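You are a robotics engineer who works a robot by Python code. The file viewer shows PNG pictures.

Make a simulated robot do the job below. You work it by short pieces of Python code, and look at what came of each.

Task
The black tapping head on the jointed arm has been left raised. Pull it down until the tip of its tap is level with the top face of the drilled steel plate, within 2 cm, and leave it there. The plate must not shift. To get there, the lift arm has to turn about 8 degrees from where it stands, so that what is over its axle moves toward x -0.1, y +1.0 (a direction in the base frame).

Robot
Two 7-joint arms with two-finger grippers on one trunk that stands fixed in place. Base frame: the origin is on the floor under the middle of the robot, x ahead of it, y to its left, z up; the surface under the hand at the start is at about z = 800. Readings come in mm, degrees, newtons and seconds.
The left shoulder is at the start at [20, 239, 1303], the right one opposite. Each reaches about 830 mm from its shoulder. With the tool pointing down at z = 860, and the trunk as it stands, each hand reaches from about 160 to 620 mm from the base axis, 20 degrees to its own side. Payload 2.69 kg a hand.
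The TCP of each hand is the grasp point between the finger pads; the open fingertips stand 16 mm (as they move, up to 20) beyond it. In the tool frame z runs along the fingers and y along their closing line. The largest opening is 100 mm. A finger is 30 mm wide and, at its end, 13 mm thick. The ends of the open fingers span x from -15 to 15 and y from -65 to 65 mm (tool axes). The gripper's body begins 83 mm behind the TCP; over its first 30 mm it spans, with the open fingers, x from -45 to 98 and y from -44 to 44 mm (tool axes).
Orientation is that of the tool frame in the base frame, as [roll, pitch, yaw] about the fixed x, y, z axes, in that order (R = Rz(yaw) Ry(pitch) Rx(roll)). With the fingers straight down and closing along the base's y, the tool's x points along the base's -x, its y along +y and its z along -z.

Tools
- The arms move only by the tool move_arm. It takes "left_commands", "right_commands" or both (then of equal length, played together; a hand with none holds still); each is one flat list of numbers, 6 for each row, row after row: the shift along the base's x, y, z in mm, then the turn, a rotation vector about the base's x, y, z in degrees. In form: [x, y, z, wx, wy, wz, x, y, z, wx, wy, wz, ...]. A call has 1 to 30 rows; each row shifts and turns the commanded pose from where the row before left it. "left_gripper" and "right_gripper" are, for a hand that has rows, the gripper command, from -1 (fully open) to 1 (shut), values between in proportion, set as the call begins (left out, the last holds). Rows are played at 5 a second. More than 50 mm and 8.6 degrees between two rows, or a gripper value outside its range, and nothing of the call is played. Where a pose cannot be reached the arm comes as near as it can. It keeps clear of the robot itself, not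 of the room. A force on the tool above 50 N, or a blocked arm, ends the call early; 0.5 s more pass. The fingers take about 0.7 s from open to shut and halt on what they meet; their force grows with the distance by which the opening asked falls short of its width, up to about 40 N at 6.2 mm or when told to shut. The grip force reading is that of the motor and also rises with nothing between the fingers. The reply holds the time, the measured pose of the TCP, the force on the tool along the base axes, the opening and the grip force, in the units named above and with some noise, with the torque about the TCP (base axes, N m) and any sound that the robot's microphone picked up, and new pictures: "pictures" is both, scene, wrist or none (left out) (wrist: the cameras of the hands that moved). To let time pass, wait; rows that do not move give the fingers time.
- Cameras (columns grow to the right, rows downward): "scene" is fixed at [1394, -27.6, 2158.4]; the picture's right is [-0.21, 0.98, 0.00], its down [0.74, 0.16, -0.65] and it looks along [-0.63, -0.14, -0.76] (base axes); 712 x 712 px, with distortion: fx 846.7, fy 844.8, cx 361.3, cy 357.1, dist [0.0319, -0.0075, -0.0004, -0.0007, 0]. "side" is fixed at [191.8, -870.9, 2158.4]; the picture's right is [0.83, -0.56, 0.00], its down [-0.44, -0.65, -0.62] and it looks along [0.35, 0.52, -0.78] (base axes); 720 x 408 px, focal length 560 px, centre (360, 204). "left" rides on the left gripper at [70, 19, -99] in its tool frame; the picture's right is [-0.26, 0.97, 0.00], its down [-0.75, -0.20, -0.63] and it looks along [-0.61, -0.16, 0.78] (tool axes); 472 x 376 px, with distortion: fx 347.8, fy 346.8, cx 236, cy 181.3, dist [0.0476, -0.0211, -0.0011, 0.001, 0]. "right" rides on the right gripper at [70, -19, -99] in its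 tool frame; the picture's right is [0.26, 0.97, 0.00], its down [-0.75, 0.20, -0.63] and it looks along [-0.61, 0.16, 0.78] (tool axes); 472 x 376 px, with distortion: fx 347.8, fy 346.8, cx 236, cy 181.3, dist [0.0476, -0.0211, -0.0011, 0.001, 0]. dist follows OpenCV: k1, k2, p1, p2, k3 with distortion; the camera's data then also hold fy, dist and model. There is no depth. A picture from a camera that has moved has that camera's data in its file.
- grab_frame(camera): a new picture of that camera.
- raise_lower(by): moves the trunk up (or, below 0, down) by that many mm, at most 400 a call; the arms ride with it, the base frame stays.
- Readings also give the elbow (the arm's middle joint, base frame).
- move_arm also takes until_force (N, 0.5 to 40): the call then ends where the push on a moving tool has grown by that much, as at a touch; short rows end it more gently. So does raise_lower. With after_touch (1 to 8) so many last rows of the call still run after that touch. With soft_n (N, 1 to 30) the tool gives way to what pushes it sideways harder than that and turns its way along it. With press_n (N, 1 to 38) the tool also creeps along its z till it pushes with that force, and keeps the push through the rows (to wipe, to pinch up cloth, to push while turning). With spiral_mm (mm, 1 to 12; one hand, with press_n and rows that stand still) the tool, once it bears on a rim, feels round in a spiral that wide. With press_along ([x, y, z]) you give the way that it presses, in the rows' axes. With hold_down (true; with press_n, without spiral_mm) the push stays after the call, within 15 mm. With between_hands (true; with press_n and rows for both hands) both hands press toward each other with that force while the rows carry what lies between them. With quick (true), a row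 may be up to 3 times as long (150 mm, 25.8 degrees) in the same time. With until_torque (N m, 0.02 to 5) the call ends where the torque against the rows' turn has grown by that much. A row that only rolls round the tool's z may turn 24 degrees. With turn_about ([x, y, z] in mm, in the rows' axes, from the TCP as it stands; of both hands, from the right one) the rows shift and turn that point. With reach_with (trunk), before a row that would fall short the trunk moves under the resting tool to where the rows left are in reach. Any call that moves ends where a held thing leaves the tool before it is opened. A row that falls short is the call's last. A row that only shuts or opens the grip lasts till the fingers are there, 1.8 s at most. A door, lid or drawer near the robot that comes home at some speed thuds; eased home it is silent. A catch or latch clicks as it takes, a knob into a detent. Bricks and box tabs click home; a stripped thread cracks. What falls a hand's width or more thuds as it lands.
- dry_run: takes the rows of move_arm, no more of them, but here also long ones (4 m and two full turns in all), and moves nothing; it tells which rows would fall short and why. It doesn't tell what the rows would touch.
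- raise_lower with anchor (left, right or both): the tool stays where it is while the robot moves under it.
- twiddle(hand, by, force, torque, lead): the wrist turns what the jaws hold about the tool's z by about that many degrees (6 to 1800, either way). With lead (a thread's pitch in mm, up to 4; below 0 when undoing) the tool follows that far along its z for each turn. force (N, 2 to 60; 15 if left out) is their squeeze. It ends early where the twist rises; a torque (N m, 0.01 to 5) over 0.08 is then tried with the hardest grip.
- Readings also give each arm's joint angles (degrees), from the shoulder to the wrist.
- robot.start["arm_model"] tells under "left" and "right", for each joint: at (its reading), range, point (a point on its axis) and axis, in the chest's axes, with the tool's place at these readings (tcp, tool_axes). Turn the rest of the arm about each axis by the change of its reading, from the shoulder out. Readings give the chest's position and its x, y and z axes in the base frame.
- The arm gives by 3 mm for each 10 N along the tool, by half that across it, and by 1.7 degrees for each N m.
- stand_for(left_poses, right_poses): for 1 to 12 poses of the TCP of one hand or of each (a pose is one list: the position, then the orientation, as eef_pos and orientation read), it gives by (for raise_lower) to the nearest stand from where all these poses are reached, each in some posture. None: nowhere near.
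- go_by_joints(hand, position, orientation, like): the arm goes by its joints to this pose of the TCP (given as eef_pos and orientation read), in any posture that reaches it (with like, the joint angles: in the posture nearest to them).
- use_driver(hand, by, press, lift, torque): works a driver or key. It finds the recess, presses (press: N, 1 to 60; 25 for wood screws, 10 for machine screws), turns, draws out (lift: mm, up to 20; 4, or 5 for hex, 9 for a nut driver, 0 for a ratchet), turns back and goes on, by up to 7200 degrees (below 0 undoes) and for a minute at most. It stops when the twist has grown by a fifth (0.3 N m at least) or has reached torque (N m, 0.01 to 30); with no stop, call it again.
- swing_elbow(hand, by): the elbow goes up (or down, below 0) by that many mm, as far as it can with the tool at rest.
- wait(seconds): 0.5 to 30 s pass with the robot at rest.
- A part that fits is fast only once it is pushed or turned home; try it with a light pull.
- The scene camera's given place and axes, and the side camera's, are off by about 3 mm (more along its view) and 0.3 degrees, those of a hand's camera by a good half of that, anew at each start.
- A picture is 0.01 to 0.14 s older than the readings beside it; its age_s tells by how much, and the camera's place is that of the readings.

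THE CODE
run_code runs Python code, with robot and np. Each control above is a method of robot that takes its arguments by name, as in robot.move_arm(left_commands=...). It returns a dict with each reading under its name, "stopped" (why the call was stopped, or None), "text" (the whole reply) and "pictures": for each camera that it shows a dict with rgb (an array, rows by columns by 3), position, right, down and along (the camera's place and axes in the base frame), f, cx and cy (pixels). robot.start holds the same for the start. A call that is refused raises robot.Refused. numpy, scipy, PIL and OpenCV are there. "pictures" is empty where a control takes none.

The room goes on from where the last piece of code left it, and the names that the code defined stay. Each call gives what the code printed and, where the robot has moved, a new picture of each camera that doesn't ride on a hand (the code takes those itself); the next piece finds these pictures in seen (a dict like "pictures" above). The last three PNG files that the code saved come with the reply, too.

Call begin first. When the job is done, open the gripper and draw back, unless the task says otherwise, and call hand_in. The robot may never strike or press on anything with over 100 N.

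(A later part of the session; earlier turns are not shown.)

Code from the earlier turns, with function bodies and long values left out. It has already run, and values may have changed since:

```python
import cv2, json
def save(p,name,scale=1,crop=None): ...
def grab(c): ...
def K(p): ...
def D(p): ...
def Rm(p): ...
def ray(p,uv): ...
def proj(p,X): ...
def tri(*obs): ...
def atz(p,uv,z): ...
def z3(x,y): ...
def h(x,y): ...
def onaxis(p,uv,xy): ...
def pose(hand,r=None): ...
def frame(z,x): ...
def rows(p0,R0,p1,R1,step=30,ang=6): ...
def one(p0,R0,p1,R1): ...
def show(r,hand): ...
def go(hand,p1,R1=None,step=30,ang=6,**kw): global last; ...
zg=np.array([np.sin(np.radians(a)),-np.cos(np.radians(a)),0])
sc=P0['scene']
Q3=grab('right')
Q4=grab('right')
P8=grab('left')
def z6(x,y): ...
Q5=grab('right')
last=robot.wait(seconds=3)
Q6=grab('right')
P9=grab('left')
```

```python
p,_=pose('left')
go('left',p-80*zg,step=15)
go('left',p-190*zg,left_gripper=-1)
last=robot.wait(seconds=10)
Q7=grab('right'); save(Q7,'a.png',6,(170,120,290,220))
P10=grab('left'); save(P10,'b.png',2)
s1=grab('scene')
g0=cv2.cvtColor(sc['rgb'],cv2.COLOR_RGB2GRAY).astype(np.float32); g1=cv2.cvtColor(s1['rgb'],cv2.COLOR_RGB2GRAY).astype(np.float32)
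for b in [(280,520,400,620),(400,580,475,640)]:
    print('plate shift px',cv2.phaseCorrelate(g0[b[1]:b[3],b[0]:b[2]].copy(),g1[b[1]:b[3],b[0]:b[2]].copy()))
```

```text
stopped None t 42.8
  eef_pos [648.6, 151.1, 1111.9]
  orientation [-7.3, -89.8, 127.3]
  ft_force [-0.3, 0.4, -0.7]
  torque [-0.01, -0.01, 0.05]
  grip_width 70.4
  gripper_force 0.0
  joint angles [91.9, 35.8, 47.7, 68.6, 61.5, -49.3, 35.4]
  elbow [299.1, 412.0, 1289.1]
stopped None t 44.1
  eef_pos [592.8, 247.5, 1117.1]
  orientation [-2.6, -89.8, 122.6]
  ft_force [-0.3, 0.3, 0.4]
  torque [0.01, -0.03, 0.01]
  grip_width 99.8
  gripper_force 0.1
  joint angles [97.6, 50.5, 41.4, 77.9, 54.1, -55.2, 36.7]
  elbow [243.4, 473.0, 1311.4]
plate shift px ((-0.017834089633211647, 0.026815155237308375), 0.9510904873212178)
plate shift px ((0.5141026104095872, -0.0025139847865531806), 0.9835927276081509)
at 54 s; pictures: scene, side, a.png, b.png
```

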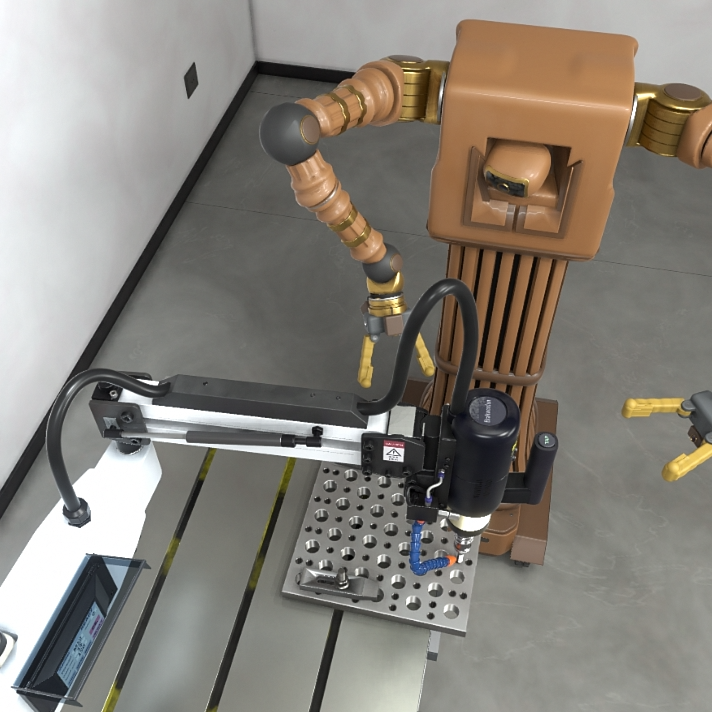

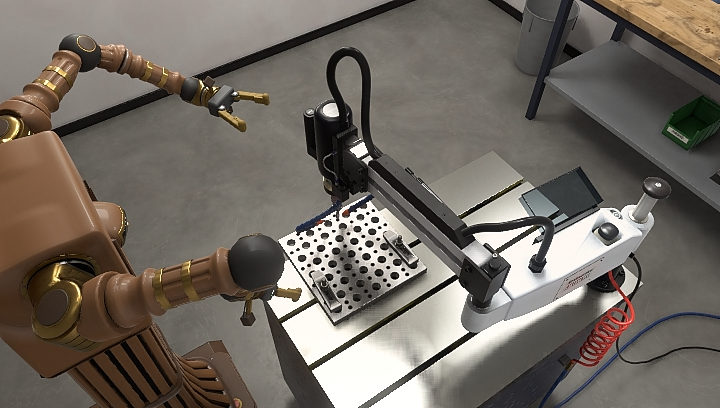

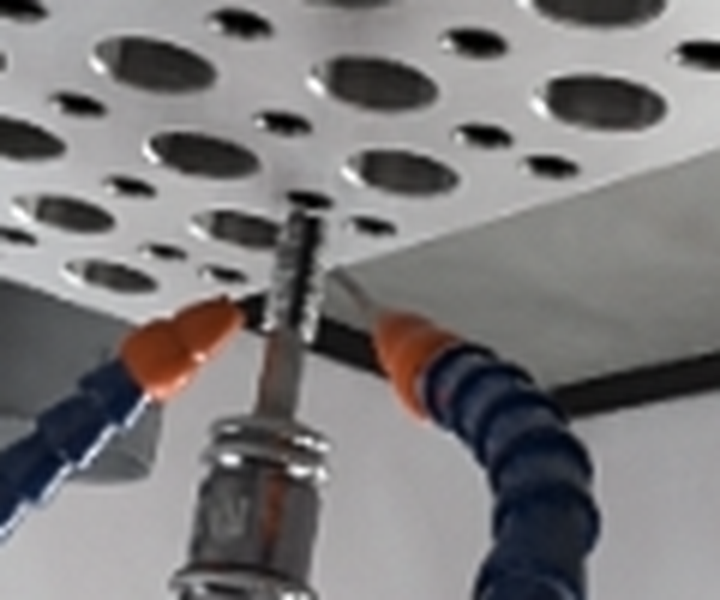

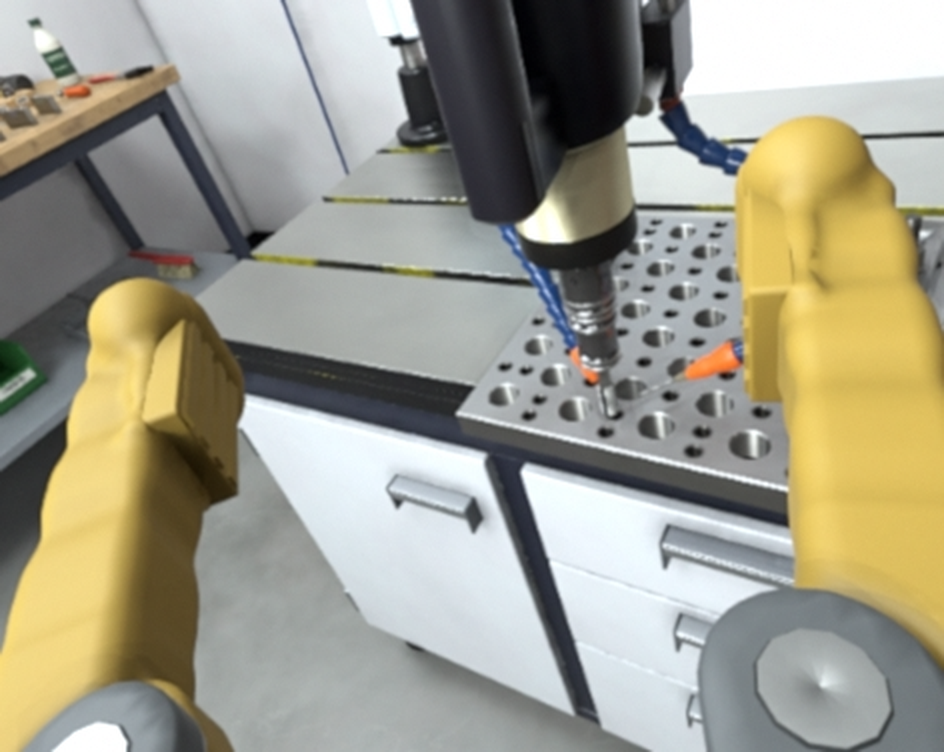

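```python
print('tip',tri((Q7,z6(305,215)),(P10,h(611,413))))
print('hole beside',tri((Q7,z6(372,226)),(P10,h(606,432))))
go('right',[400,-300,1150])
```

```text
tip (array([ 7.061e+02, -2.000e-01,  8.262e+02]), [[-1.7, 1.3], [1.0, 1.9]])
hole beside (array([703.6,  16.6, 823.7]), [[-1.9, 1.4], [1.1, 2.0]])
stopped None t 56.9
  eef_pos [400.7, -301.8, 1149.5]
  orientation [179.8, 34.8, -155.0]
  ft_force [0.0, 0.9, -0.2]
  torque [0.03, -0.01, 0.04]
  grip_width 100.0
  gripper_force 0.1
  joint angles [168.1, 32.5, -13.0, 138.2, 3.2, 2.9, -56.3]
  elbow [104.8, -418.6, 1558.0]
at 57 s; pictures: scene, side
```

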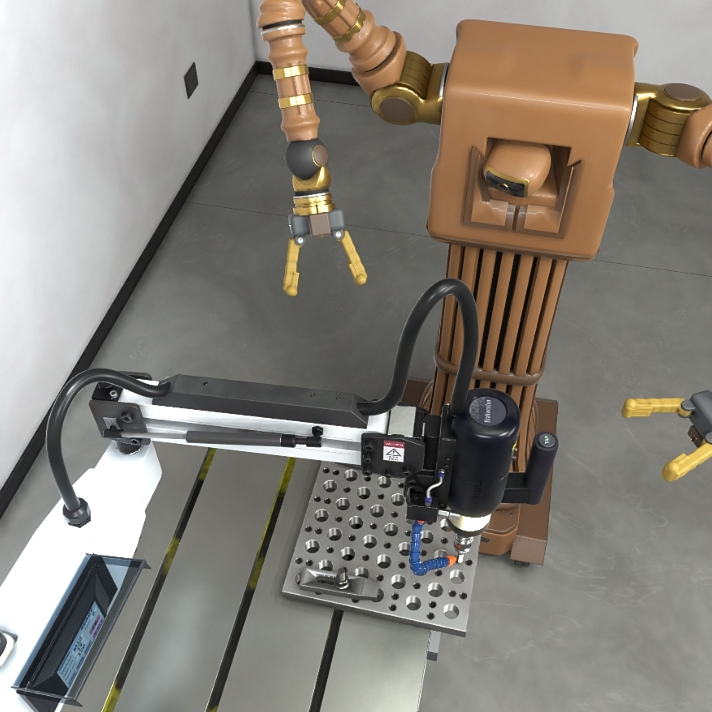

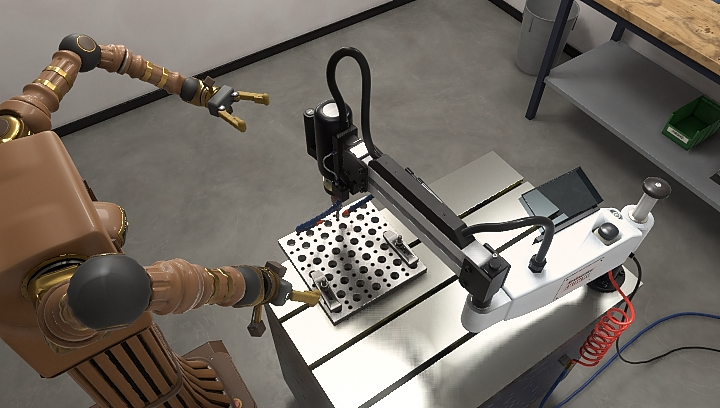

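Request:
hand_in()

```text
Handed in.
```

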